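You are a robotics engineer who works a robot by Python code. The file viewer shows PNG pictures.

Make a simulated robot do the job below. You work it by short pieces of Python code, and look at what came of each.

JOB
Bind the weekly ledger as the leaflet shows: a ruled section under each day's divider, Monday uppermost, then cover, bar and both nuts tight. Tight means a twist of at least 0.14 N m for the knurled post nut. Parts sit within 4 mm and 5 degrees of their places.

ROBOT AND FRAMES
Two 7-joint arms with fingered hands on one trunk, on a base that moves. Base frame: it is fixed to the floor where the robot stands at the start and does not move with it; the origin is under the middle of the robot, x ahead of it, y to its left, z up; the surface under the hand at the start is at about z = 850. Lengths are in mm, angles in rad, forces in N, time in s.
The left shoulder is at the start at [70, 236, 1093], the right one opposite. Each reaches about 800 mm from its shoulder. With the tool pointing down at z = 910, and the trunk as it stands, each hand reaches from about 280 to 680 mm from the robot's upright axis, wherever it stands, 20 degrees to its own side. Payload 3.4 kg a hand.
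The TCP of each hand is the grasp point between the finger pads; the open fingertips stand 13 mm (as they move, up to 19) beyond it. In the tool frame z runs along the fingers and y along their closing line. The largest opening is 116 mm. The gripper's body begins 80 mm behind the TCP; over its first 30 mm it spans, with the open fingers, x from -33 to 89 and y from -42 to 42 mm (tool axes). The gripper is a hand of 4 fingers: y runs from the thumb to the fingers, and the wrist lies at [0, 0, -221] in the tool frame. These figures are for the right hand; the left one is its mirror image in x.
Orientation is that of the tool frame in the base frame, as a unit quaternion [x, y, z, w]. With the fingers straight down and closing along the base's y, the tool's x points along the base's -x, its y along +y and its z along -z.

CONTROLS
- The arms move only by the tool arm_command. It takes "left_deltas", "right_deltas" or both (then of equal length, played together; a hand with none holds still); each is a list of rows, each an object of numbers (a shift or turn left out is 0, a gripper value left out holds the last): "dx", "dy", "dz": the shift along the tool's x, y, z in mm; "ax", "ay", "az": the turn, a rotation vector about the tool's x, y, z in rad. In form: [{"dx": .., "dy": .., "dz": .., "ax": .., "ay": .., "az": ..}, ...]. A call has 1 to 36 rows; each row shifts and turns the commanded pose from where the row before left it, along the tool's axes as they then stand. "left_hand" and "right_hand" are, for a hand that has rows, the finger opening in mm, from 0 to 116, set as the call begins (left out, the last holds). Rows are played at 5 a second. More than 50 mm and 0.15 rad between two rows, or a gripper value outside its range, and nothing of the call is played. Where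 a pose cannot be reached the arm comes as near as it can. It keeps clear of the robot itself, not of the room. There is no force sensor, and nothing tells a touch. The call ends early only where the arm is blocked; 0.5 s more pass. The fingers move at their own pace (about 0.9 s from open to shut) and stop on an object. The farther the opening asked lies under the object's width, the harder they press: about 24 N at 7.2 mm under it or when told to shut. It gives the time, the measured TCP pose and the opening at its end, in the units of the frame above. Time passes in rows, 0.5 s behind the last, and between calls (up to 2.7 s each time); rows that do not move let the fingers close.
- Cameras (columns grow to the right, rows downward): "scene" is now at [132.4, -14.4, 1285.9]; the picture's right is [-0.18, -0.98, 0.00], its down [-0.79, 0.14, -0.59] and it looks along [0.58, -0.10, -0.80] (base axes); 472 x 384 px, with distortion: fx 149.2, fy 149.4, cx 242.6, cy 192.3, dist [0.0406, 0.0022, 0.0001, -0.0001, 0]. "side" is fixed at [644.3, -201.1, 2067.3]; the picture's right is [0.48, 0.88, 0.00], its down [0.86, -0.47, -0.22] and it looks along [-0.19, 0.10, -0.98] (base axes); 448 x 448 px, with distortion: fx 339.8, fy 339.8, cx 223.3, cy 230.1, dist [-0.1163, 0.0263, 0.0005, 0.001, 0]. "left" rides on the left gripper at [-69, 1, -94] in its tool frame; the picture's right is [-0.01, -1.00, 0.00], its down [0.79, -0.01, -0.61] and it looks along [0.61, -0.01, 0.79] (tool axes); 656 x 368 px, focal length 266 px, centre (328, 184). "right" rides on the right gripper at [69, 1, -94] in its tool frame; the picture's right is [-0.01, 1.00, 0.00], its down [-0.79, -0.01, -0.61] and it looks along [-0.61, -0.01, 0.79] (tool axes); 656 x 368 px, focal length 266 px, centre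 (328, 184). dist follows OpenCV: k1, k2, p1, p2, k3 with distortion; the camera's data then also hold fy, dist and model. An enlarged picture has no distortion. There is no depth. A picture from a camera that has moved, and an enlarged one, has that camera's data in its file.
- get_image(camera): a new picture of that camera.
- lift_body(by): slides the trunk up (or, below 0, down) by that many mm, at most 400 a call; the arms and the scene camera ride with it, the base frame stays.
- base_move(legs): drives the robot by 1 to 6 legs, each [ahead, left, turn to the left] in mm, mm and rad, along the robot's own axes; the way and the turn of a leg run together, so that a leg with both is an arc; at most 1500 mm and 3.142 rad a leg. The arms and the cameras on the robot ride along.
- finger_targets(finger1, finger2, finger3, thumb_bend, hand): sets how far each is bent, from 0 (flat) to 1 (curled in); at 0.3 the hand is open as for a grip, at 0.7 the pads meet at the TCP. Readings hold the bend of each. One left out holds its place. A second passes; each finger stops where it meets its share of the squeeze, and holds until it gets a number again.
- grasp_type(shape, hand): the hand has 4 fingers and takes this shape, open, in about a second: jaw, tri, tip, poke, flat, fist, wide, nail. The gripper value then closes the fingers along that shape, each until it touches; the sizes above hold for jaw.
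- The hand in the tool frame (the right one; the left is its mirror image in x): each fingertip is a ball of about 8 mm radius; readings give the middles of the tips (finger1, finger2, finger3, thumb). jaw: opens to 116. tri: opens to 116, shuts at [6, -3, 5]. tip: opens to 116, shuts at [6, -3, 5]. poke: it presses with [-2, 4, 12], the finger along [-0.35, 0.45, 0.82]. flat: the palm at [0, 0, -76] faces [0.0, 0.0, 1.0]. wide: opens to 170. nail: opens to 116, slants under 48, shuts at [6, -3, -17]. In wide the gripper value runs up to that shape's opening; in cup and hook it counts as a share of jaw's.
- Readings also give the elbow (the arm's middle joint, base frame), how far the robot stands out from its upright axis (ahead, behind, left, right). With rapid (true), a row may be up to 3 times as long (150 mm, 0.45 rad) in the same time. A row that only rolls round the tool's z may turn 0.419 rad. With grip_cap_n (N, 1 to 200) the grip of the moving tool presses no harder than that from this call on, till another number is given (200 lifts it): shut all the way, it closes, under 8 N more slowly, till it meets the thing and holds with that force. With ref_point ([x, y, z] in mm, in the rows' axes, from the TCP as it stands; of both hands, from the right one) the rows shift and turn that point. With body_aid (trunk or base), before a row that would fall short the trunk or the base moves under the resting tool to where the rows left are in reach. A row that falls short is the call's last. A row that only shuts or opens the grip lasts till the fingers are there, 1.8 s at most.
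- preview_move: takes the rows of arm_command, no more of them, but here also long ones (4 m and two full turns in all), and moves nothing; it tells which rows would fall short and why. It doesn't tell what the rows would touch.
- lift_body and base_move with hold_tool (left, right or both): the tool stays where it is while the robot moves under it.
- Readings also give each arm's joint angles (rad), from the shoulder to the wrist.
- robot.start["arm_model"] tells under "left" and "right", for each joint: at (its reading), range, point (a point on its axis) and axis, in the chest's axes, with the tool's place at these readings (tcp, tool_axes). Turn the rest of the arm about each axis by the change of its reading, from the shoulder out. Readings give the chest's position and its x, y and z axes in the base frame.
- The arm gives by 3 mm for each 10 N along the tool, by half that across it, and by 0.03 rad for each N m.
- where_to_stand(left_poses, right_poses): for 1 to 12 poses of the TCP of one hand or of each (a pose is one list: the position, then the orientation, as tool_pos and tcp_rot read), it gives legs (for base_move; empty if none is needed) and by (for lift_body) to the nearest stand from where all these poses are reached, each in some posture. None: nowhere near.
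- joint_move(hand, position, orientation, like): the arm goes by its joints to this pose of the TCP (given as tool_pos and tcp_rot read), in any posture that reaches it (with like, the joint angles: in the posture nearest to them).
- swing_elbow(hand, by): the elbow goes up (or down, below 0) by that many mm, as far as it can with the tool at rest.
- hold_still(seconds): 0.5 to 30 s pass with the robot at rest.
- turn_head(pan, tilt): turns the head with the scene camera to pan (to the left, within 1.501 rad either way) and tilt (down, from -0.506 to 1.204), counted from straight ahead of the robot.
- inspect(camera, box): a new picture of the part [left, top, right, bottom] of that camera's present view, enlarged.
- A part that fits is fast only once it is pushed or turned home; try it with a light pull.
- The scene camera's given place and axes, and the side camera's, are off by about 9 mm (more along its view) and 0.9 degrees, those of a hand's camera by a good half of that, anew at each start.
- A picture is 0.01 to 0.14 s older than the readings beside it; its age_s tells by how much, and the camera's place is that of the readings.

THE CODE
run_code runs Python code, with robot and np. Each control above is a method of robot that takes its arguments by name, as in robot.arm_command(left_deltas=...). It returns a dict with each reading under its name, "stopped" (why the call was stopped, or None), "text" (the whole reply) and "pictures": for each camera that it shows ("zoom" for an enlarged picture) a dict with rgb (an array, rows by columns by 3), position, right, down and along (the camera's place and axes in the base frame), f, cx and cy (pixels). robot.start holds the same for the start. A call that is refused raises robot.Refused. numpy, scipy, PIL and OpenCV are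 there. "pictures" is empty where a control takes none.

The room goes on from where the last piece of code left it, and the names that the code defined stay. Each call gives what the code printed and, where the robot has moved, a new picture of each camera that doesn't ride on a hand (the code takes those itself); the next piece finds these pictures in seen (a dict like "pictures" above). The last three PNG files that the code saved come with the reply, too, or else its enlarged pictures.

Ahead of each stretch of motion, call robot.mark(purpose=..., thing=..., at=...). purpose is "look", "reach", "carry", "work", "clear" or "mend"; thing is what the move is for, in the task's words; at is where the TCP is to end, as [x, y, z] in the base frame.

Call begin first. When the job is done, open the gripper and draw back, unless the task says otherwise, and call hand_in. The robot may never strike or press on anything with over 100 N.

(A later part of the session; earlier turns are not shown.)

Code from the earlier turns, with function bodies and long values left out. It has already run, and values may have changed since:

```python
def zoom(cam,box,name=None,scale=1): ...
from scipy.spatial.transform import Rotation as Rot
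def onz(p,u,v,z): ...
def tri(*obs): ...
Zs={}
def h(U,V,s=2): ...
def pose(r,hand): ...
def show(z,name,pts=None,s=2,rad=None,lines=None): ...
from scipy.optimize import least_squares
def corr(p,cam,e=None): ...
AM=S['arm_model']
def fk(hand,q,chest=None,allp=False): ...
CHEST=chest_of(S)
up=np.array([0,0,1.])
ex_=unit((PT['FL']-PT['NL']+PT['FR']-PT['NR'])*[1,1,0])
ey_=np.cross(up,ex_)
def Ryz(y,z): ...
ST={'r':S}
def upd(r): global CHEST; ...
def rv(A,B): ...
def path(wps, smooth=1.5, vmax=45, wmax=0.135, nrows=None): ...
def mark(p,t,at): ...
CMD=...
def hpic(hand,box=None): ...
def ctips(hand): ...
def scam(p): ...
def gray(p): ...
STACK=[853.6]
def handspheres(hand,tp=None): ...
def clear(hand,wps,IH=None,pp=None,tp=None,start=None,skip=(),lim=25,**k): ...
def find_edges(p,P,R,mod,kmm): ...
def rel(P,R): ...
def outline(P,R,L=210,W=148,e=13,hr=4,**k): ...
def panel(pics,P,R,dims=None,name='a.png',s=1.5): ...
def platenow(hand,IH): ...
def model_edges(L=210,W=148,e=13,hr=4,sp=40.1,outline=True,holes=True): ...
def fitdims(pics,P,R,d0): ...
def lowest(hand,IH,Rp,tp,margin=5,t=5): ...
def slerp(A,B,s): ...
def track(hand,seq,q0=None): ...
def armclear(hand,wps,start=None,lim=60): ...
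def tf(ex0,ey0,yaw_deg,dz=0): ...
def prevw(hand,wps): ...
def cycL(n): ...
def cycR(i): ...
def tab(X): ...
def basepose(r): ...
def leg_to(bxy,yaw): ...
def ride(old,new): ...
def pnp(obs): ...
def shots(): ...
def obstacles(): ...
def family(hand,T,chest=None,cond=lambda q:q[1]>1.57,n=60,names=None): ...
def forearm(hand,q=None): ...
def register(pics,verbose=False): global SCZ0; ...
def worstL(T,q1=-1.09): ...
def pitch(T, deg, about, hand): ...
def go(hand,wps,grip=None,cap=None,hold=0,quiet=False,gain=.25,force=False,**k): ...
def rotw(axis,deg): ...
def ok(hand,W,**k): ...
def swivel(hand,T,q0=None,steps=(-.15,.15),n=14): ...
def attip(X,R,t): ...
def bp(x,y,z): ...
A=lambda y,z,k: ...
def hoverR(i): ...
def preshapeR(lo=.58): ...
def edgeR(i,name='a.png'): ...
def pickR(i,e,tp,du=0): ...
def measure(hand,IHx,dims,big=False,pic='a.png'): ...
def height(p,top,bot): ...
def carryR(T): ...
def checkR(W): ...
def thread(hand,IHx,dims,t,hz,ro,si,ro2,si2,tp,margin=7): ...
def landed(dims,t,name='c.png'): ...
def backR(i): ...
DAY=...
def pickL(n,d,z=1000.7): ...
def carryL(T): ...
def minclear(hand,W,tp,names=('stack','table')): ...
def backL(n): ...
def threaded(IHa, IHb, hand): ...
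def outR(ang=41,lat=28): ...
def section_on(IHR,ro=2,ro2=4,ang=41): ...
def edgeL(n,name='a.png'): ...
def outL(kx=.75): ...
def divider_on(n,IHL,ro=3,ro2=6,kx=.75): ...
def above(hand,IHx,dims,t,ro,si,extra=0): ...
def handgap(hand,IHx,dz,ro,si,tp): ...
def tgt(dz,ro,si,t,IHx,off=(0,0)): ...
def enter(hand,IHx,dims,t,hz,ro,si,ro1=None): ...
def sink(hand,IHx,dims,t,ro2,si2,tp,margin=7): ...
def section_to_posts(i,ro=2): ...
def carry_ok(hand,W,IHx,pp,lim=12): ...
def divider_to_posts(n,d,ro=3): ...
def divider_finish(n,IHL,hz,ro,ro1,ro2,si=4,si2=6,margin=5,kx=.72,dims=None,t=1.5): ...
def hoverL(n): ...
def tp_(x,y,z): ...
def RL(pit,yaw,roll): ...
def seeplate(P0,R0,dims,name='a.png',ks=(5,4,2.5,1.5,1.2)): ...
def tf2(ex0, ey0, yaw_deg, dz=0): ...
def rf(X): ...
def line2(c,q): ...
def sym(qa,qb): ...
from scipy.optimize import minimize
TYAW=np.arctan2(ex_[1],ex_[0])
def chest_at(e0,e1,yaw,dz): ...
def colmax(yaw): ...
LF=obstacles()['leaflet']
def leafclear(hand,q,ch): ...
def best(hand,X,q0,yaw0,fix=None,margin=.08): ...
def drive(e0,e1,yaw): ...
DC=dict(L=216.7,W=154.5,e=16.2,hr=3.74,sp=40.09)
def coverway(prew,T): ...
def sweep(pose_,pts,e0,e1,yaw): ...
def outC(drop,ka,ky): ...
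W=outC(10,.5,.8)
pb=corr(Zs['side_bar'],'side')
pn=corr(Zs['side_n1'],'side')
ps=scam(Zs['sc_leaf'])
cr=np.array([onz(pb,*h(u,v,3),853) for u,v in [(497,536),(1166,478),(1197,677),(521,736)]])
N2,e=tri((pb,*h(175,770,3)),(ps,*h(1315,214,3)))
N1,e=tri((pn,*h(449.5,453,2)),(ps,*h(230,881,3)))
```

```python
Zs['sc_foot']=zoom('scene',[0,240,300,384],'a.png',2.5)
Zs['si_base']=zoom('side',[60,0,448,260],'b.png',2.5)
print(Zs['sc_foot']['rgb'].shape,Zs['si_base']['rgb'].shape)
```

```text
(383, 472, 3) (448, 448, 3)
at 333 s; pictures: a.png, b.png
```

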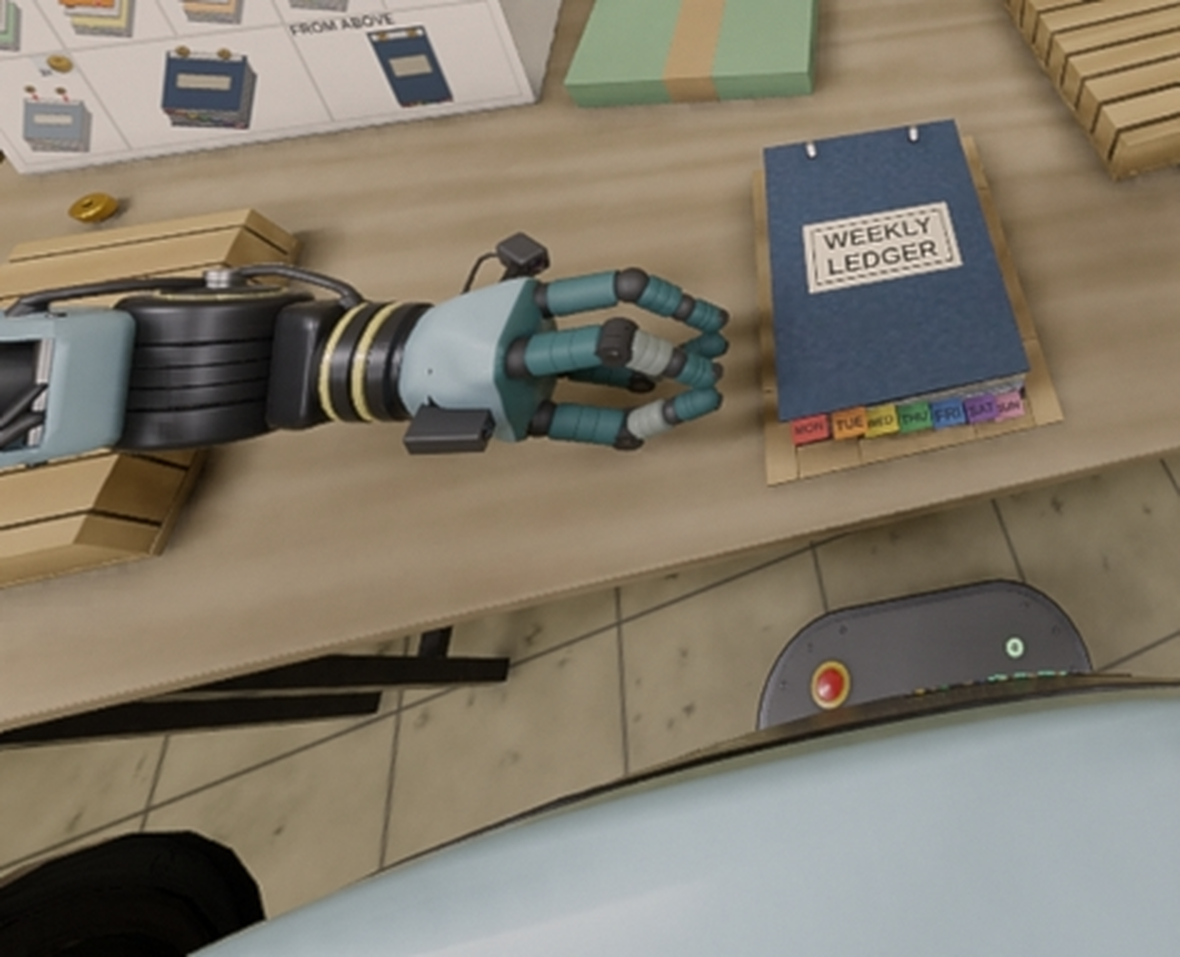

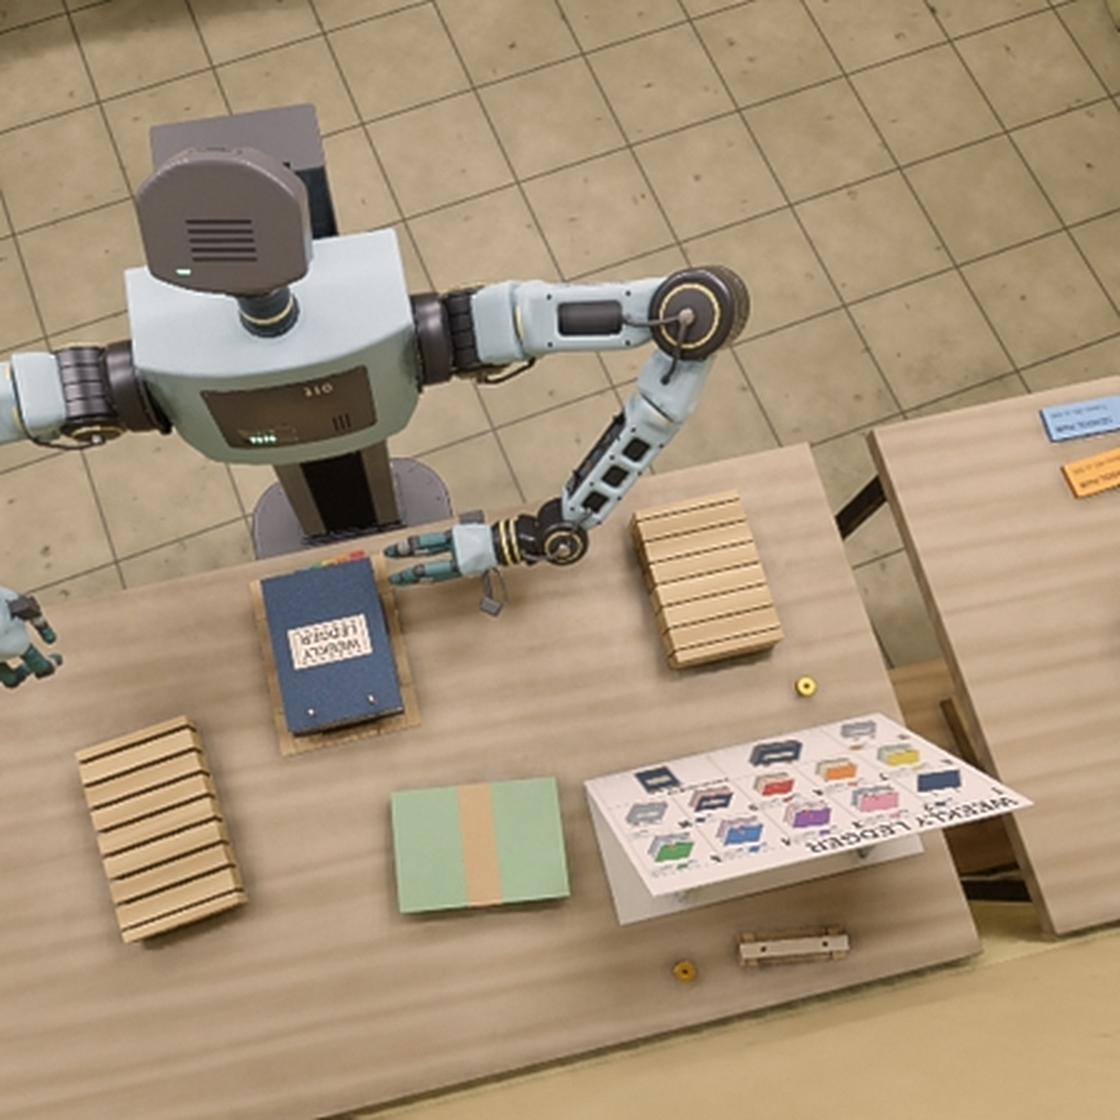

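```python
pf=scam(Zs['sc_foot']); pbz=corr(Zs['si_base'],'side')
print('foot',[tab(onz(pf,*h(u,v,2.5),0)).round(0) for u,v in [(506,680),(508,660),(378,712),(380,693)]])
print('rail',[tab(onz(pf,*h(u,v,2.5),z)).round(0) for z in (100,200) for u,v in [(420,655),(446,655)]])
for z in (150,250,300):
    print(z,'base front',[((onz(pf,*h(u,v,2.5),z)-basepose(ST['r'])[0])@basepose(ST['r'])[1]).round(0)[:2] for u,v in [(758,725),(790,640),(850,605),(1000,580),(1060,605),(1090,670)]])
    print(z,'base side',[((onz(pbz,*h(u,v,2.5),z)-basepose(ST['r'])[0])@basepose(ST['r'])[1]).round(0)[:2] for u,v in [(254,545),(256,500),(275,478),(395,458),(435,470),(452,510)]])
print('table corner',tab(onz(pbz,*h(808,443,2.5),850)),tab(onz(pbz,*h(982,950,2.5),850)))
print(ST['r']['text'][-420:])
print(AM['left'])
```

```text
foot [array([215., 567.,   0.]), array([242., 569.,   0.]), array([214., 755.,   0.]), array([239., 760.,   0.])]
rail [array([264., 646., 100.]), array([256., 608., 100.]), array([249., 582., 200.]), array([242., 547., 200.])]
150 base front [array([108., 240.]), array([197., 194.]), array([225., 104.]), array([ 220., -124.]), array([ 174., -206.]), array([  92., -226.])]
150 base side [array([-109., -232.]), array([-218., -213.]), array([-264., -162.]), array([-264.,  120.]), array([-217.,  206.]), array([-112.,  227.])]
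250 base front [array([110., 217.]), array([191., 176.]), array([217.,  94.]), array([ 212., -115.]), array([ 170., -189.]), array([  95., -208.])]
250 base side [array([ -66., -214.]), array([-169., -196.]), array([-213., -148.]), array([-213.,  119.]), array([-169.,  201.]), array([-69., 221.])]
300 base front [array([111., 206.]), array([188., 166.]), array([213.,  88.]), array([ 208., -110.]), array([ 168., -181.]), array([  97., -199.])]
300 base side [array([ -45., -205.]), array([-145., -188.]), array([-188., -141.]), array([-187.,  119.]), array([-144.,  199.]), array([-47., 218.])]
table corner [170.69 621.46 850.  ] [914.65 621.42 850.  ]
47, -1.164, 1.873, 0.476]
right_elbow: [-116.6, -587.2, 1160.2]
left joints allow a turn about the tool's z of: [2.094, -5.585]
trunk travel left (down, up): [-601.0, 339.0]
robot x, y, heading: [-65.8, -80.2, -0.319]
stands out: [419.0, 263.0, 541.0, 570.0]
chest position: [-65.0, -80.0, 1094.5]
chest axes: [[0.9498, -0.3128, -0.0017], [0.3128, 0.9498, 0.0003], [0.0015, -0.0008, 1.0]]
head pan, tilt: [-0.176, 0.932]
{'at': [-0.2632, 2.27329, 0.6634, 1.61426, -0.86237, 1.79367, -1.11282], 'range': [[-1.15192, 2.96706], [-0.40143, 2.56563], [-2.56563, 2.56563], [0.03491, 2.51327], [-2.86234, 2.86234], [-2.00713, 2.00713], [-3.00197, 3.00197]], 'point': [[68.0, 169.3, 0.2], [68.0, 236.2, 0.2], [81.7, 298.8, 51.4], [138.9, 433.5, 178.1], [229.8, 413.0, 218.0], [410.2, 324.2, 264.0], [410.3, 324.1, 209.0]], 'axis': [[0.0, -1.0, 0.0001], [0.9661, 0.0, -0.2583], [-0.1669, -0.7632, -0.6242], [0.4396, 0.5091, -0.74], [-0.8745, 0.4307, -0.2232], [0.4417, 0.8972, 0.0004], [-0.0021, 0.0006, 1.0]], 'slides': [False, False, False, False, False, False, False], 'tcp': [410.7, 324.0, 42.6], 'tool_axes': [[-1.0, -0.0004, -0.0021], [-0.0004, 1.0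, -0.0006], [0.0021, -0.0006, -1.0]]}
at 333 s; pictures: none, as the robot has not moved
```

```python
lo,hi=np.array(AM['left']['range']).T
def wristik(hand,X,ch,q0=None):
    # vertical tool at X, roll free; best joint margin
    lo,hi=np.array(AM[hand]['range']).T
    q0=np.array([-.4,2.2,.5,1.7,-.8,1.7,0]) if q0 is None else q0
    def eq(x):
        P,R=fk(hand,np.r_[x[:6],0],ch); return np.r_[(P-X)/100,R[:2,2]]
    cons=[{'type':'eq','fun':eq},{'type':'ineq','fun':lambda x:np.r_[x[:6]-lo[:6]-x[6],hi[:6]-x[:6]-x[6]]}]
    s=minimize(lambda x:-x[6],np.r_[q0[:6],0],constraints=cons,method='SLSQP',options={'maxiter':60})
    return (s.x[6] if np.abs(eq(s.x)).max()<.01 else -9),s.x[:6]
for dz in (0,120):
  for e0,e1,yw in [(-42,-95,-2),(-42,-95,-30),(0,-100,-49),(0,-200,-20),(0,-200,-35),(0,-200,-49),(-40,-250,-25),(0,-300,-10),(0,-300,-25),(-60,-100,-49),(-60,0,-60),(0,0,-65)]:
    ch=chest_at(e0,e1,yw,dz); out=[wristik('left',X,ch) for X in (tp_(421,-87,918),tp_(421,-167,918))]
    print(dz,(e0,e1,yw),[(round(m,2),q.round(2).tolist()) for m,q in out])
```

```text
0 (-42, -95, -2) [(np.float64(-0.24), [-1.39, 2.81, 1.49, 1.56, -1.4, 1.55]), (np.float64(-0.52), [-1.46, 3.09, 1.57, 1.29, -1.46, 1.61])]
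0 (-42, -95, -30) [(np.float64(0.39), [-0.67, 2.18, 0.71, 2.12, -1.2, 1.29]), (np.float64(0.18), [-0.97, 2.39, 1.02, 1.92, -1.2, 1.33])]
0 (0, -100, -49) [(np.float64(-0.05), [-0.38, 1.15, 0.7, 2.56, -1.55, 2.05]), (np.float64(0.12), [-0.22, 1.93, 0.32, 2.39, -1.26, 1.37])]
0 (0, -200, -20) [(np.float64(0.23), [-0.39, 2.16, 0.44, 2.29, -1.15, 1.22]), (np.float64(0.28), [-0.87, 2.28, 0.96, 2.15, -1.22, 1.31])]
0 (0, -200, -35) [(np.float64(0.01), [-0.42, 1.22, 0.72, 2.5, -1.55, 1.99]), (np.float64(0.11), [-0.23, 1.96, 0.33, 2.4, -1.25, 1.35])]
0 (0, -200, -49) [(np.float64(-0.12), [-0.9, 0.79, 1.37, 2.63, -1.54, 2.11]), (np.float64(-0.07), [-0.52, 1.09, 0.87, 2.59, -1.55, 2.08])]
0 (-40, -250, -25) [(np.float64(0.27), [-0.01, 1.59, 0.16, 2.24, -1.46, 1.68]), (np.float64(0.34), [-0.44, 2.16, 0.44, 2.18, -1.15, 1.23])]
0 (0, -300, -10) [(np.float64(0.32), [-0.39, 2.1, 0.4, 2.19, -1.18, 1.26]), (np.float64(0.35), [-0.8, 2.22, 0.88, 2.14, -1.22, 1.31])]
0 (0, -300, -25) [(np.float64(0.12), [-0.87, 1.27, 1.13, 2.4, -1.53, 1.87]), (np.float64(0.13), [-0.1, 1.74, 0.23, 2.38, -1.36, 1.54])]
0 (-60, -100, -49) [(np.float64(0.17), [-0.9, 1.33, 1.13, 2.35, -1.52, 1.83]), (np.float64(0.31), [-0.24, 1.91, 0.28, 2.2, -1.28, 1.4])]
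0 (-60, 0, -60) [(np.float64(0.2), [-0.95, 1.38, 1.16, 2.31, -1.51, 1.8]), (np.float64(0.4), [-0.3, 1.96, 0.3, 2.11, -1.26, 1.37])]
0 (0, 0, -65) [(np.float64(-0.05), [-0.56, 1.11, 0.9, 2.56, -1.55, 2.05]), (np.float64(0.16), [-0.05, 1.66, 0.2, 2.35, -1.4, 1.61])]
120 (-42, -95, -2) [(np.float64(-0.3), [-1.45, 2.87, 1.2, 1.54, -1.44, 1.23]), (np.float64(-0.53), [-1.69, 3.1, 1.48, 1.27, -1.65, 1.44])]
120 (-42, -95, -30) [(np.float64(0.25), [-0.9, 2.31, 0.53, 2.1, -1.4, 0.93]), (np.float64(0.05), [-1.11, 2.52, 0.77, 1.9, -1.33, 0.99])]
120 (0, -100, -49) [(np.float64(-0.02), [-0.47, 0.71, 0.38, 2.53, -2.24, 2.02]), (np.float64(0.14), [-0.62, 2.08, 0.23, 2.37, -1.58, 0.97])]
120 (0, -200, -20) [(np.float64(0.25), [-0.74, 2.29, 0.35, 2.26, -1.45, 0.86]), (np.float64(0.13), [-1.02, 2.44, 0.71, 2.13, -1.44, 0.96])]
120 (0, -200, -35) [(np.float64(0.04), [-0.48, 0.85, 0.38, 2.47, -2.14, 1.93]), (np.float64(0.14), [-0.62, 2.13, 0.23, 2.38, -1.57, 0.94])]
120 (0, -200, -49) [(np.float64(-0.09), [-0.69, 0.31, 0.83, 2.6, -2.33, 2.09]), (np.float64(-0.04), [-0.54, 0.63, 0.48, 2.56, -2.27, 2.04])]
120 (-40, -250, -25) [(np.float64(0.29), [-0.44, 1.73, 0.12, 2.22, -1.65, 1.23]), (np.float64(0.35), [-0.8, 2.21, 0.41, 2.15, -1.43, 0.94])]
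120 (0, -300, -10) [(np.float64(0.35), [-0.72, 2.22, 0.31, 2.17, -1.41, 0.9]), (np.float64(0.18), [-0.97, 2.38, 0.63, 2.12, -1.42, 0.94])]
120 (0, -300, -25) [(np.float64(0.14), [-0.53, 0.91, 0.49, 2.37, -2.08, 1.86]), (np.float64(0.16), [-0.49, 1.96, 0.11, 2.36, -1.61, 1.03])]
120 (-60, -100, -49) [(np.float64(0.19), [-0.5, 0.99, 0.44, 2.32, -2.04, 1.82]), (np.float64(0.33), [-0.62, 2.0, 0.23, 2.18, -1.51, 1.02])]
120 (-60, 0, -60) [(np.float64(0.23), [-0.63, 1.2, 0.49, 2.29, -1.91, 1.64]), (np.float64(0.42), [-0.64, 2.08, 0.21, 2.09, -1.42, 0.96])]
120 (0, 0, -65) [(np.float64(-0.02), [-1.17, 1.16, 0.89, 2.53, -1.91, 1.53]), (np.float64(0.18), [-0.11, 1.26, -0.08, 2.33, -1.92, 1.65])]
at 333 s; pictures: none, as the robot has not moved
```

```python
print(LF[0],tab(LF[0]),LF[2]); 
BAR=tp_(853.5,377.5,867); uB=(858.77-847.31)*ex_+(416.34-337.2)*ey_; uB/=np.linalg.norm(uB); nB=np.cross(uB,up); print(np.degrees(np.arctan2(uB@ex_,uB@ey_)),nB@ex_)
def fam(hand,X,ch,q0=np.array([-.9,2.25,-.1,1.1,-.2,.9])):
    lo,hi=np.array(AM[hand]['range']).T; out=[]; q=q0.copy()
    for q3 in np.arange(-.9,1.3,.2):
        def f(x):
            P,R=fk(hand,np.r_[x[:2],q3,x[2:],0],ch); return np.r_[(P-X)/100,R[:2,2]]
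        s=least_squares(f,np.r_[q0[:2],q0[3:]]); q=np.r_[s.x[:2],q3,s.x[2:],0]
        if s.cost<1e-6: out.append((q,fk(hand,q,ch,allp=True)[2][3],leafclear(hand,q,ch),min((q-lo).min(),(hi-q).min())))
    return out
ch=chest_at(112,252,-49,127)
for z in (1160,1050,950,866):
    print('z',z)
    for q,el,c,m in fam('left',tp_(853.5,377.5,z),ch): print('  ',q[:6],tab(el).round(0),round(c),round(m,2))
```

```text
[737.24 182.9  986.  ] [660. 376. 986.] [  2. 212. 151.]
8.239538132709859 0.989677571217891
z 1160
   [-0.67  2.64 -0.9   0.91  0.25  1.45] [ 551.  339. 1390.] 123 -0.07
   [-0.55  2.54 -0.7   0.91 -0.03  1.44] [ 549.  368. 1393.] 123 0.02
   [-0.46  2.43 -0.5   0.91 -0.31  1.46] [ 549.  397. 1388.] 123 0.14
   [-0.39  2.31 -0.3   0.91 -0.58  1.51] [ 552.  422. 1376.] 123 0.25
   [-0.35  2.19 -0.1   0.91 -0.81  1.58] [ 556.  442. 1359.] 123 0.37
   [-0.35  2.09  0.1   0.91 -1.01  1.65] [ 561.  455. 1341.] 123 0.35
   [-0.39  2.01  0.3   0.91 -1.18  1.72] [ 566.  462. 1324.] 123 0.28
   [-0.46  1.94  0.5   0.91 -1.32  1.78] [ 571.  466. 1310.] 123 0.22
   [-0.55  1.89  0.7   0.91 -1.43  1.84] [ 574.  467. 1298.] 123 0.17
   [-0.67  1.86  0.9   0.91 -1.52  1.88] [ 577.  467. 1288.] 123 0.13
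   [-0.79  1.84  1.1   0.91 -1.6   1.92] [ 580.  466. 1280.] 123 0.09
z 1050
   [-0.84  2.64 -0.9   1.1   0.43  1.19] [ 568.  317. 1361.] 70 -0.08
   [-0.68  2.51 -0.7   1.1   0.06  1.15] [ 566.  358. 1370.] 70 0.05
   [-0.54  2.35 -0.5   1.1  -0.32  1.17] [ 564.  402. 1365.] 70 0.21
   [-0.43  2.18 -0.3   1.1  -0.67  1.25] [ 565.  441. 1346.] 70 0.39
   [-0.36  2.01 -0.1   1.1  -0.97  1.36] [ 566.  468. 1318.] 70 0.55
   [-0.36  1.88  0.1   1.1  -1.19  1.47] [ 568.  483. 1292.] 70 0.54
   [-0.43  1.8   0.3   1.1  -1.33  1.54] [ 570.  489. 1273.] 70 0.46
   [-0.54  1.74  0.5   1.1  -1.42  1.6 ] [ 571.  491. 1260.] 70 0.41
   [-0.68  1.71  0.7   1.1  -1.48  1.63] [ 572.  492. 1251.] 70 0.38
   [-0.84  1.69  0.9   1.1  -1.52  1.66] [ 572.  492. 1244.] 70 0.31
   [-1.01  1.68  1.1   1.1  -1.56  1.68] [ 573.  492. 1239.] 70 0.14
z 950
   [-1.15  2.64 -0.9   1.1   0.74  1.07] [ 590.  291. 1299.] 70 -0.08
   [-0.99  2.51 -0.7   1.1   0.36  0.98] [ 591.  330. 1318.] 70 0.05
   [-0.85  2.35 -0.5   1.1  -0.07  0.95] [ 589.  373. 1323.] 70 0.21
   [-0.73  2.18 -0.3   1.11 -0.48  1.  ] [ 587.  415. 1314.] 70 0.39
   [-0.67  2.01 -0.1   1.11 -0.82  1.09] [ 583.  448. 1293.] 69 0.49
   [-0.67  1.88  0.1   1.11 -1.06  1.19] [ 580.  469. 1271.] 61 0.49
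   [-0.73  1.79  0.3   1.11 -1.21  1.26] [ 578.  479. 1254.] 54 0.42
   [-0.85  1.74  0.5   1.11 -1.3   1.31] [ 577.  485. 1242.] 49 0.31
   [-0.99  1.71  0.7   1.11 -1.37  1.35] [ 576.  487. 1233.] 46 0.16
   [-1.15  1.69  0.9   1.11 -1.41  1.37] [ 575.  489. 1227.] 43 0.0
   [-1.32  1.68  1.1   1.11 -1.45  1.39] [ 575.  490. 1222.] 40 -0.16
z 866
   [-1.47  2.64 -0.9   0.98  1.04  1.05] [ 600.  281. 1226.] 3 -0.32
   [-1.35  2.54 -0.7   0.98  0.71  0.94] [ 604.  307. 1248.] 13 -0.19
   [-1.24  2.41 -0.5   0.98  0.34  0.88] [ 606.  338. 1261.] 18 -0.08
   [-1.15  2.27 -0.3   0.98 -0.03  0.85] [ 606.  370. 1265.] 19 -0.0
   [-1.11  2.14 -0.1   0.98 -0.38  0.88] [ 603.  399. 1260.] 17 0.04
   [-1.11  2.03  0.1   0.98 -0.65  0.93] [ 600.  422. 1251.] 12 0.04
   [-1.15  1.94  0.3   0.98 -0.86  0.99] [ 596.  439. 1239.] 7 -0.0
   [-1.24  1.88  0.5   0.98 -1.01  1.04] [ 593.  450. 1229.] 2 -0.08
   [-1.35  1.83  0.7   0.98 -1.12  1.08] [ 590.  457. 1219.] -2 -0.19
   [-1.47  1.8   0.9   0.98 -1.21  1.12] [ 588.  462. 1211.] -7 -0.32
   [-1.61  1.78  1.1   0.98 -1.28  1.15] [ 586.  466. 1205.] -10 -0.46
at 333 s; pictures: none, as the robot has not moved
```

```python
def fam2(hand,X,ch,R3=-up):
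    lo,hi=np.array(AM[hand]['range']).T; out=[]; q0=np.array([-.9,2.25,-.1,1.1,-.2,.9])
    for q3 in (-.5,-.3,-.1,.1,.3,.5):
        def f(x):
            P,R=fk(hand,np.r_[x[:2],q3,x[2:],0],ch); return np.r_[(P-X)/100,(R[:,2]-R3)[:2]]
        s=least_squares(f,np.r_[q0[:2],q0[3:]]); q=np.r_[s.x[:2],q3,s.x[2:],0]
        out.append((round(leafclear(hand,q,ch)),round(float(min((q-lo).min(),(hi-q).min())),2)) if s.cost<1e-6 else None)
    return out
for e1,yw in [(252,-49),(220,-49),(190,-49),(230,-40),(260,-58)]:
    for dz in (60,90,120):
        e0=152-colmax(yw)-2
        print('bar',round(e0),e1,yw,dz,fam2('left',tp_(853.5,377.5,870.5),chest_at(e0,e1,yw,dz)))
for e1,yw in [(109,-49),(70,-49),(30,-49)]:
    for dz in (60,90,120):
        e0=152-colmax(yw)-2
        print('nut',round(e0),e1,yw,dz,fam2('left',tp_(852,231,866),chest_at(e0,e1,yw,dz)))
```

```text
bar 113 252 -49 60 [(14, 0.21), (11, 0.37), (3, 0.44), (-7, 0.44), (-15, 0.37), (-21, 0.26)]
bar 113 252 -49 90 [(19, 0.12), (17, 0.23), (12, 0.28), (4, 0.28), (-3, 0.23), (-9, 0.12)]
bar 113 252 -49 120 [(21, -0.02), (22, 0.07), (19, 0.12), (13, 0.12), (8, 0.07), (2, -0.02)]
bar 113 220 -49 60 [(13, 0.3), (7, 0.46), (-5, 0.55), (-16, 0.55), (-24, 0.46), (-28, 0.33)]
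bar 113 220 -49 90 [(18, 0.17), (15, 0.29), (7, 0.36), (-2, 0.36), (-9, 0.29), (-14, 0.17)]
bar 113 220 -49 120 [(21, 0.01), (20, 0.11), (16, 0.16), (10, 0.16), (4, 0.11), (-1, 0.01)]
bar 113 190 -49 60 [(10, 0.39), (1, 0.57), (-16, 0.71), (-37, 0.45), (-37, 0.28), (-35, 0.4)]
bar 113 190 -49 90 [(16, 0.21), (11, 0.35), (1, 0.44), (-8, 0.44), (-37, 0.32), (-19, 0.21)]
bar 113 190 -49 120 [(20, 0.02), (18, 0.13), (13, 0.2), (6, 0.2), (0, 0.13), (-4, 0.02)]
bar 133 230 -40 60 [(14, -0.04), (15, 0.11), (11, 0.24), (5, 0.24), (-2, 0.19), (-10, 0.12)]
bar 133 230 -40 90 [(18, -0.05), (19, 0.09), (17, 0.13), (12, 0.13), (6, 0.09), (0, 0.02)]
bar 133 230 -40 120 [(20, -0.1), (22, -0.03), (21, 0.01), (18, 0.01), (13, -0.03), (8, -0.1)]
bar 94 260 -58 60 [(-1, 0.67), None, None, None, None, (-36, 0.42)]
bar 94 260 -58 90 [(13, 0.42), None, None, None, None, (-36, 0.32)]
bar 94 260 -58 120 [(19, 0.13), (14, 0.3), (-20, 0.76), (-33, 0.66), (-36, 0.5), (-36, 0.36)]
nut 113 109 -49 60 [(11, 0.2), (8, 0.36), (0, 0.42), (-9, 0.42), (-18, 0.36), (-24, 0.24)]
nut 113 109 -49 90 [(15, 0.11), (14, 0.21), (9, 0.26), (2, 0.26), (-5, 0.21), (-11, 0.11)]
nut 113 109 -49 120 [(18, -0.04), (19, 0.05), (16, 0.1), (11, 0.1), (5, 0.05), (0, -0.04)]
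nut 113 70 -49 60 [(10, 0.31), (3, 0.47), (-9, 0.56), (-21, 0.56), (-28, 0.47), (-32, 0.33)]
nut 113 70 -49 90 [(15, 0.16), (11, 0.29), (3, 0.36), (-5, 0.36), (-13, 0.29), (-18, 0.16)]
nut 113 70 -49 120 [(18, -0.01), (17, 0.1), (12, 0.15), (6, 0.15), (0, 0.1), (-5, -0.01)]
nut 113 30 -49 60 [(6, 0.42), (-7, 0.63), None, None, (-37, 0.34), (-37, 0.17)]
nut 113 30 -49 90 [(12, 0.22), (6, 0.37), (-5, 0.47), (-35, 0.51), (-36, 0.37), (-38, 0.24)]
nut 113 30 -49 120 [(16, 0.01), (14, 0.13), (8, 0.19), (1, 0.19), (-37, 0.4), (-38, 0.3)]
at 333 s; pictures: none, as the robot has not moved
```

```python
def lift(by):
    old=ST['r']; r=upd(robot.lift_body(by=float(by)))
    for hd in CMD:
        M=pose(r,hd); Q=CMD[hd][0]+[0,0,by]; print(hd,'reading - carried',M[0]-Q); CMD[hd]=((Q+M[0])/2,CMD[hd][1])
    print('chest',r['chest position'],r['stopped']); return r
Rbar=Ryz(-nB,-up); print(Rbar.T@ex_,Rbar.T@ey_)
S1=(111,252,-49); f=tf2(*S1)
TR=f((tp_(822,374,1168),Rbar)); print(tab(TR[0]))
P,R=CMD['left']
Wr=[(P+55*ey_+25*ex_+[0,0,12],slerp(R,TR[1],.12)),(tp_(345,290,1160-125),slerp(R,TR[1],.6)),(TR[0]-[0,0,125],TR[1])]
print(np.degrees(np.linalg.norm(rv(R,TR[1]))),ok('left',Wr))
seq=path([CMD['left']]+Wr); print(len(seq)); print(np.array(track('left',seq))[::3])
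```

```text
[-0.14 -0.99  0.  ] [-0.99  0.14  0.  ]
[ 359.77  504.4  1168.  ]
134.00330400523058 every row is in reach
19
[[-0.45  2.19 -0.15  2.39  0.54  0.8  -2.27]
 [-0.09  2.47 -0.54  2.39  0.67  0.94 -2.04]
 [ 0.22  2.57 -0.73  2.29  0.42  0.96 -1.44]
 [ 0.34  2.57 -0.71  2.08  0.08  1.01 -0.81]
 [ 0.23  2.57 -0.65  1.81 -0.15  1.12 -0.41]
 [-0.02  2.57 -0.63  1.49 -0.26  1.25 -0.16]
 [-0.31  2.54 -0.61  1.14 -0.27  1.39 -0.03]]
at 333 s; pictures: scene, side
```

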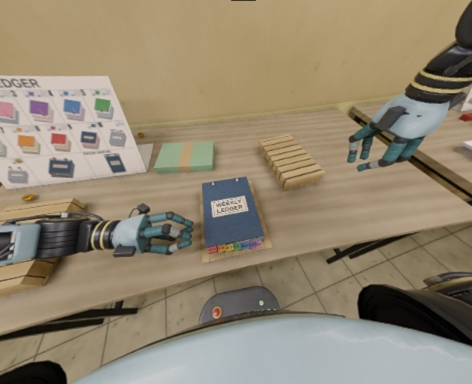

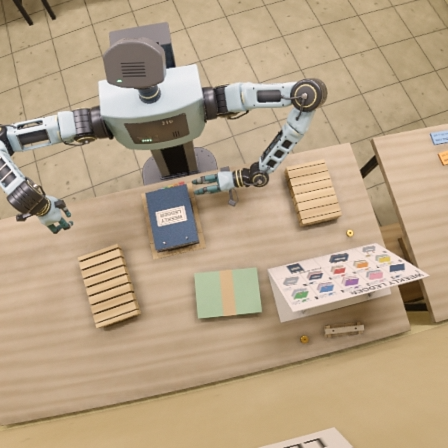

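```python
mark('reach','bar',tp_(853.5,377.5,870.5))
lift(125)
P,R=CMD['left']
Wr=[(P+55*ey_+25*ex_+[0,0,12],slerp(R,TR[1],.12)),(tp_(345,290,1150),slerp(R,TR[1],.6)),(TR[0],TR[1])]
clear('left',Wr,lim=80)
go('left',Wr,grip=34)
print(ST['r']['left_fingertips'])
hs=handspheres('left'); sweep(CMD['left'],hs[:,:3],*S1); sweep(CMD['right'],handspheres('right')[:,:3],*S1)
b,Rb=basepose(ST['r']); col=np.array([[x,y,830] for x in (-70,-195) for y in (-110,110)])
leg=leg_to(S1[0]*ex_+S1[1]*ey_,np.radians(S1[2])+TYAW)
for s in np.linspace(.1,1,10):
    th=leg[2]*s; V=np.array([[np.sin(th),-(1-np.cos(th))],[1-np.cos(th),np.sin(th)]])/th; d=np.r_[V@(np.array(leg[:2])*s),0]
    Rz=Rot.from_euler('z',th).as_matrix(); X=(col@Rz.T+d)@Rb.T+b; Hn=(((CMD['left'][0]-b)@Rb)@Rz.T+d)@Rb.T+b
    print(round(s,1),tab(d@Rb.T+b).round(0),round((X@ex_).max()),tab(Hn).round(0))
```

```text
left reading - carried [ 0.72  0.3  -1.01]
right reading - carried [ 0.77  0.13 -2.06]
chest [-63.3, -80.9, 1219.5] None
{}
left t=339.5 P=[ 482.7  390.4 1169.3] open=31.8 q=[-0.15  2.34 -0.38  1.16 -0.65  1.48  0.15] elbow=[ 187.3  300.4 1395.6] chest=[ -62.2  -79.8 1219.2] err=[-0.38  2.49  1.3 ] [0.   0.   1.83] mrad
[[-18.6, 24.7, 4.5], [18.2, 24.9, 5.3], [19.1, -24.6, 4.5], [-17.6, -25.5, 5.7]]
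{'leaflet': 45}
{}
0.1 [-40. -56.   0.] -95 [ 409.  509. 1168.]
0.2 [-35. -18.   0.] -81 [ 458.  510. 1168.]
0.3 [-26.  21.   0.] -62 [ 507.  506. 1168.]
0.4 [-15.  58.   0.] -41 [ 556.  499. 1168.]
0.5 [-1. 94.  0.] -16 [ 604.  487. 1168.]
0.6 [ 16. 129.   0.] 11 [ 651.  472. 1168.]
0.7 [ 36. 163.   0.] 42 [ 697.  453. 1168.]
0.8 [ 59. 194.   0.] 75 [ 741.  430. 1168.]
0.9 [ 84. 224.   0.] 110 [ 783.  404. 1168.]
1.0 [111. 252.   0.] 148 [ 822.  375. 1168.]
at 340 s; pictures: scene, side
```

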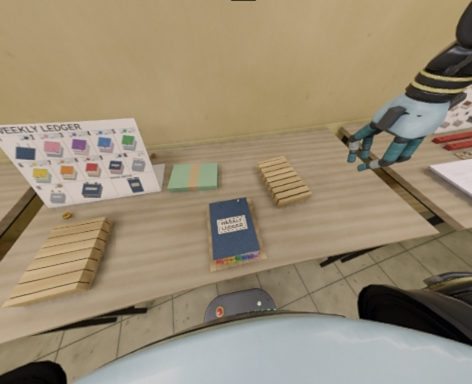

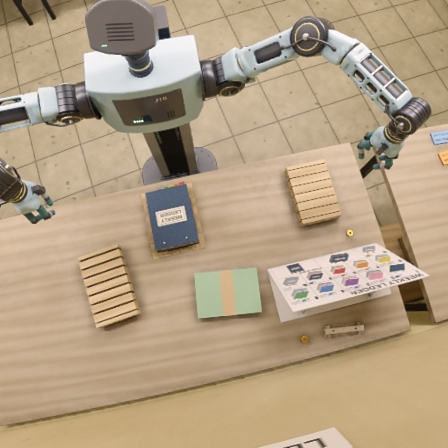

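```python
z=corr(zoom('side',[125,105,235,215]),'side')
b,Rb=basepose(ST['r'])
L=[np.array([[-70,-110,zz],[-70,110,zz],[-195,110,zz],[-195,-110,zz],[-70,-110,zz]])@Rb.T+b for zz in (850,300)]
show(z,'a.png',None,s=2.5,lines=L)
z2=corr(zoom('scene',[0,100,180,230]),'scene')
show(z2,'b.png',None,s=2.5,lines=[[tp_(737,165,1117),tp_(737,587,1117),tp_(585,587,856),tp_(585,165,856),tp_(737,165,1117)]])
z3=corr(zoom('side',[330,10,448,180]),'side'); show(z3,'c.png',fk('left',ST['r']['left_joint angles'],allp=True)[2][3:],s=2.5,rad=36)
```

```text
at 340 s; pictures: a.png, b.png, c.png
```

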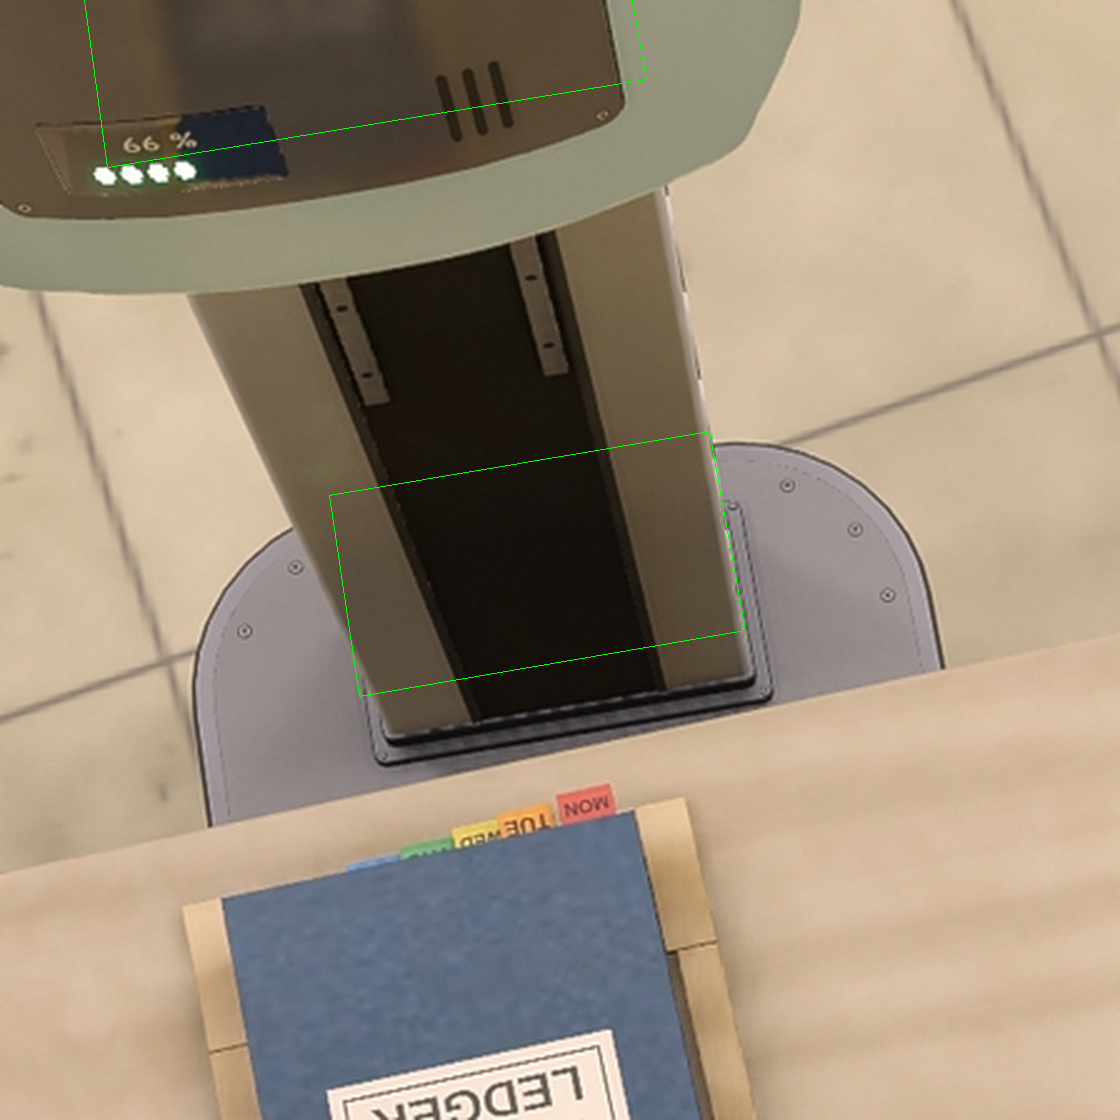

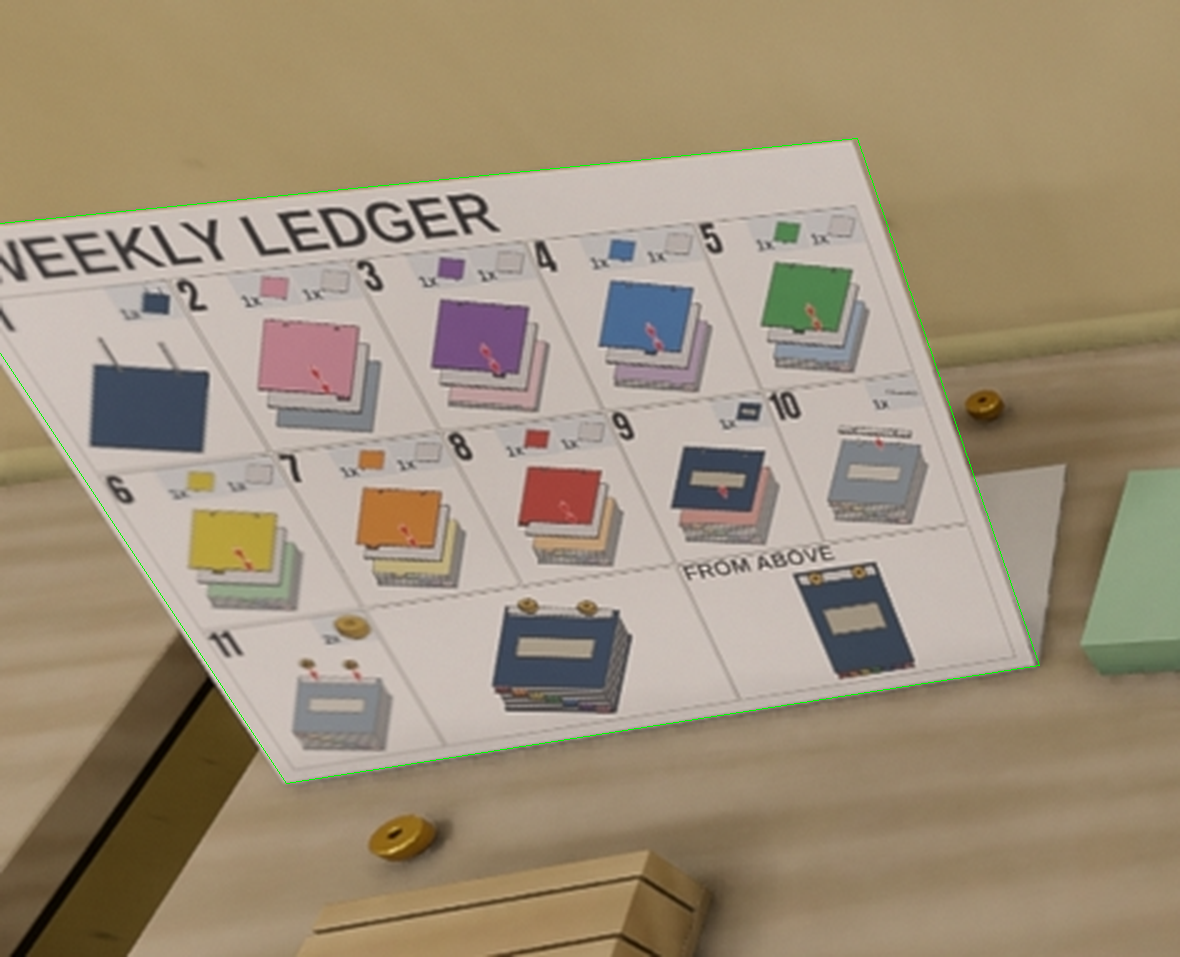

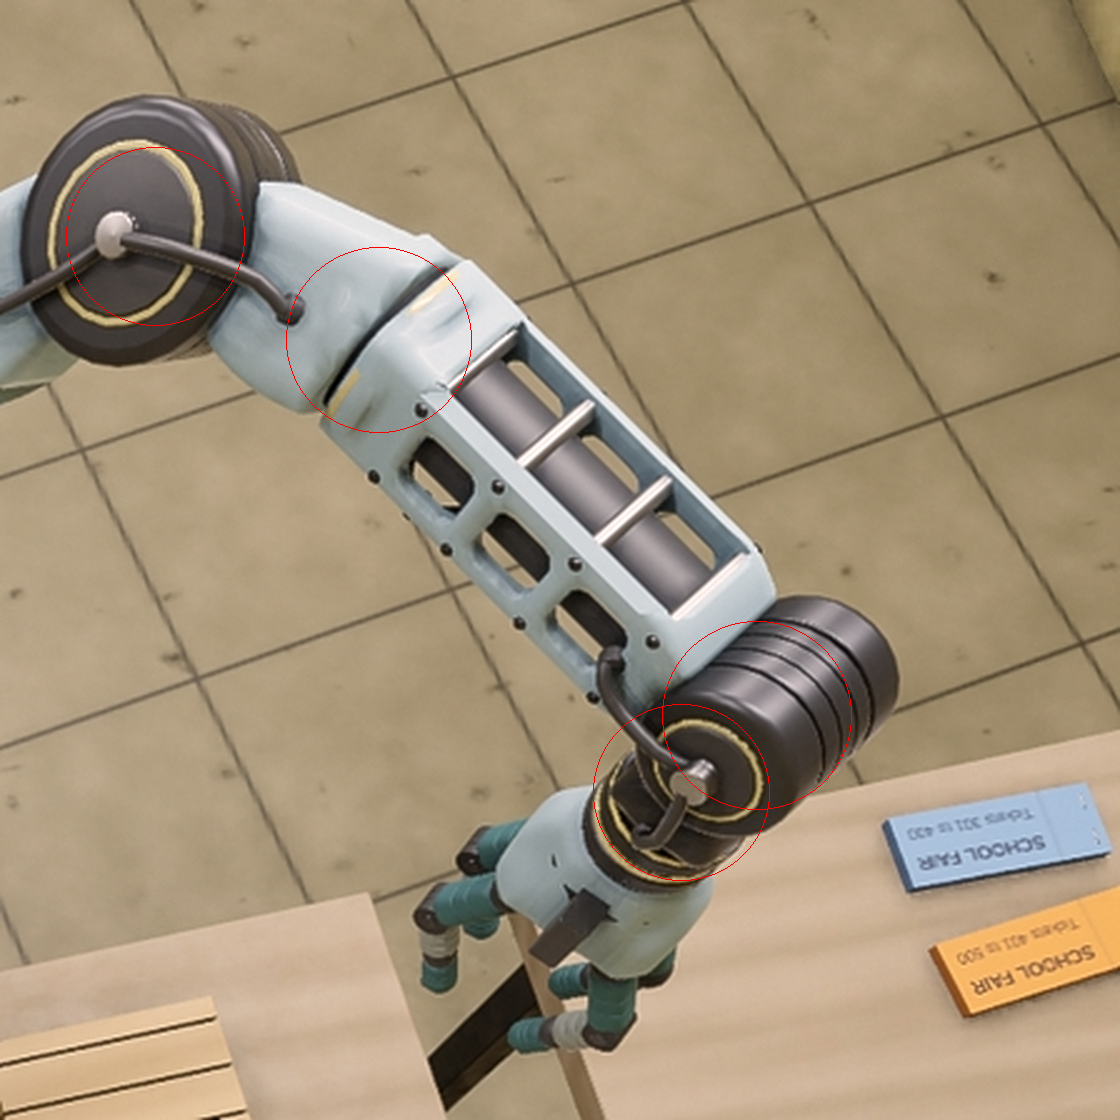

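```python
r=drive(*S1)
print(tab(pose(r,'left')[0]),r['left_joint angles'],r['chest position'])
p=hpic('left'); show(p,'a.png',[BAR+40*uB,BAR-40*uB,N2],s=2,rad=4)
Zs['l_bar0']=p
```

```text
leg [-13.85 389.44  -0.81] stopped None now [111.55 252.31   0.  ] -49.408667105097564
left reading - carried [ 0.13 -1.37  0.68] [ 2.76 -0.6   5.15]
right reading - carried [-1.71  0.14 -0.13] [-0.91 -0.05 -1.34]
[ 824.14  368.53 1169.  ] [-0.148, 2.339, -0.384, 1.155, -0.651, 1.475, 0.152] [175.3, 210.7, 1218.8]
at 342 s; pictures: scene, side, a.png
```

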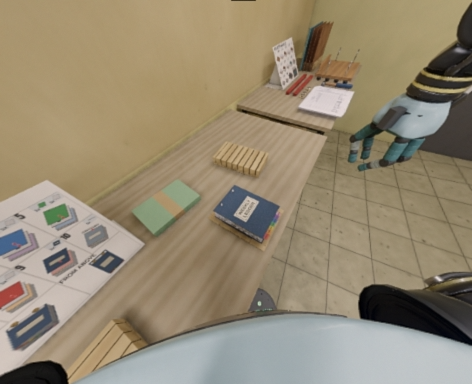

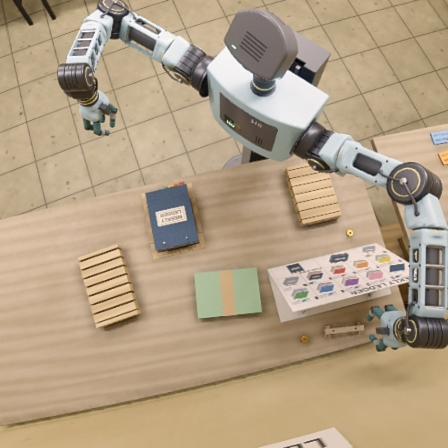

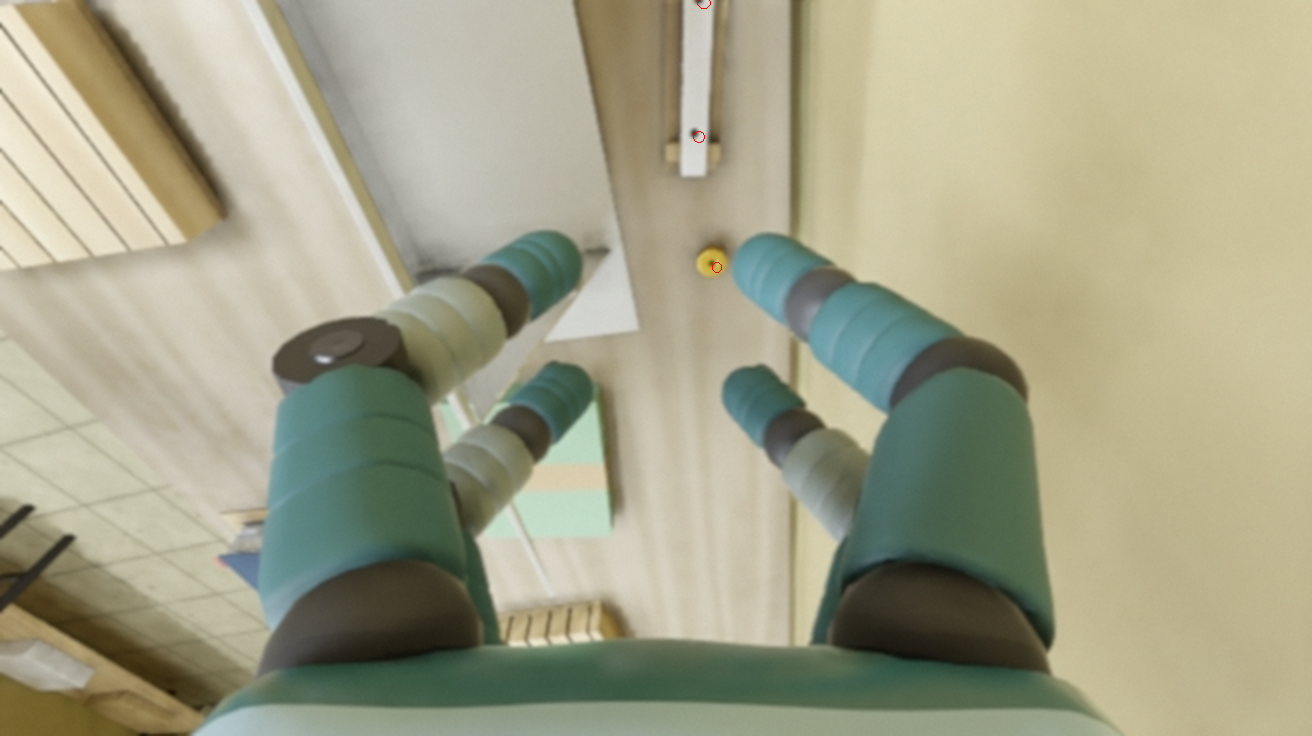

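```python
def lc(): return round(leafclear('left',np.array(ST['r']['left_joint angles']),CHEST),1)
W=[(tp_(848,377,1100),Rbar),(tp_(852,377.5,945),Rbar,.8)]
print(ok('left',W))
go('left',W)
print('leaflet gap',lc())
p=hpic('left'); show(p,'a.png',[BAR+40*uB,BAR-40*uB,N2],s=2,rad=4); Zs['l_bar1']=p
z=corr(zoom('side',[310,250,448,380]),'side'); show(z,'b.png',ctips('left'),s=2.5,rad=8); Zs['si_bar1']=z
```

```text
every row is in reach
left t=345.3 P=[919.6 129.6 945.5] open=31.9 q=[-0.61  2.05 -0.22  1.16 -0.74  1.04  0.17] elbow=[ 683.4  265.9 1302.3] chest=[ 177.7  212.5 1218.9] err=[-2.85 -2.67  0.5 ] [ 0.    0.   -0.17] mrad
leaflet gap 64.6
at 345 s; pictures: scene, side, a.png, b.png
```

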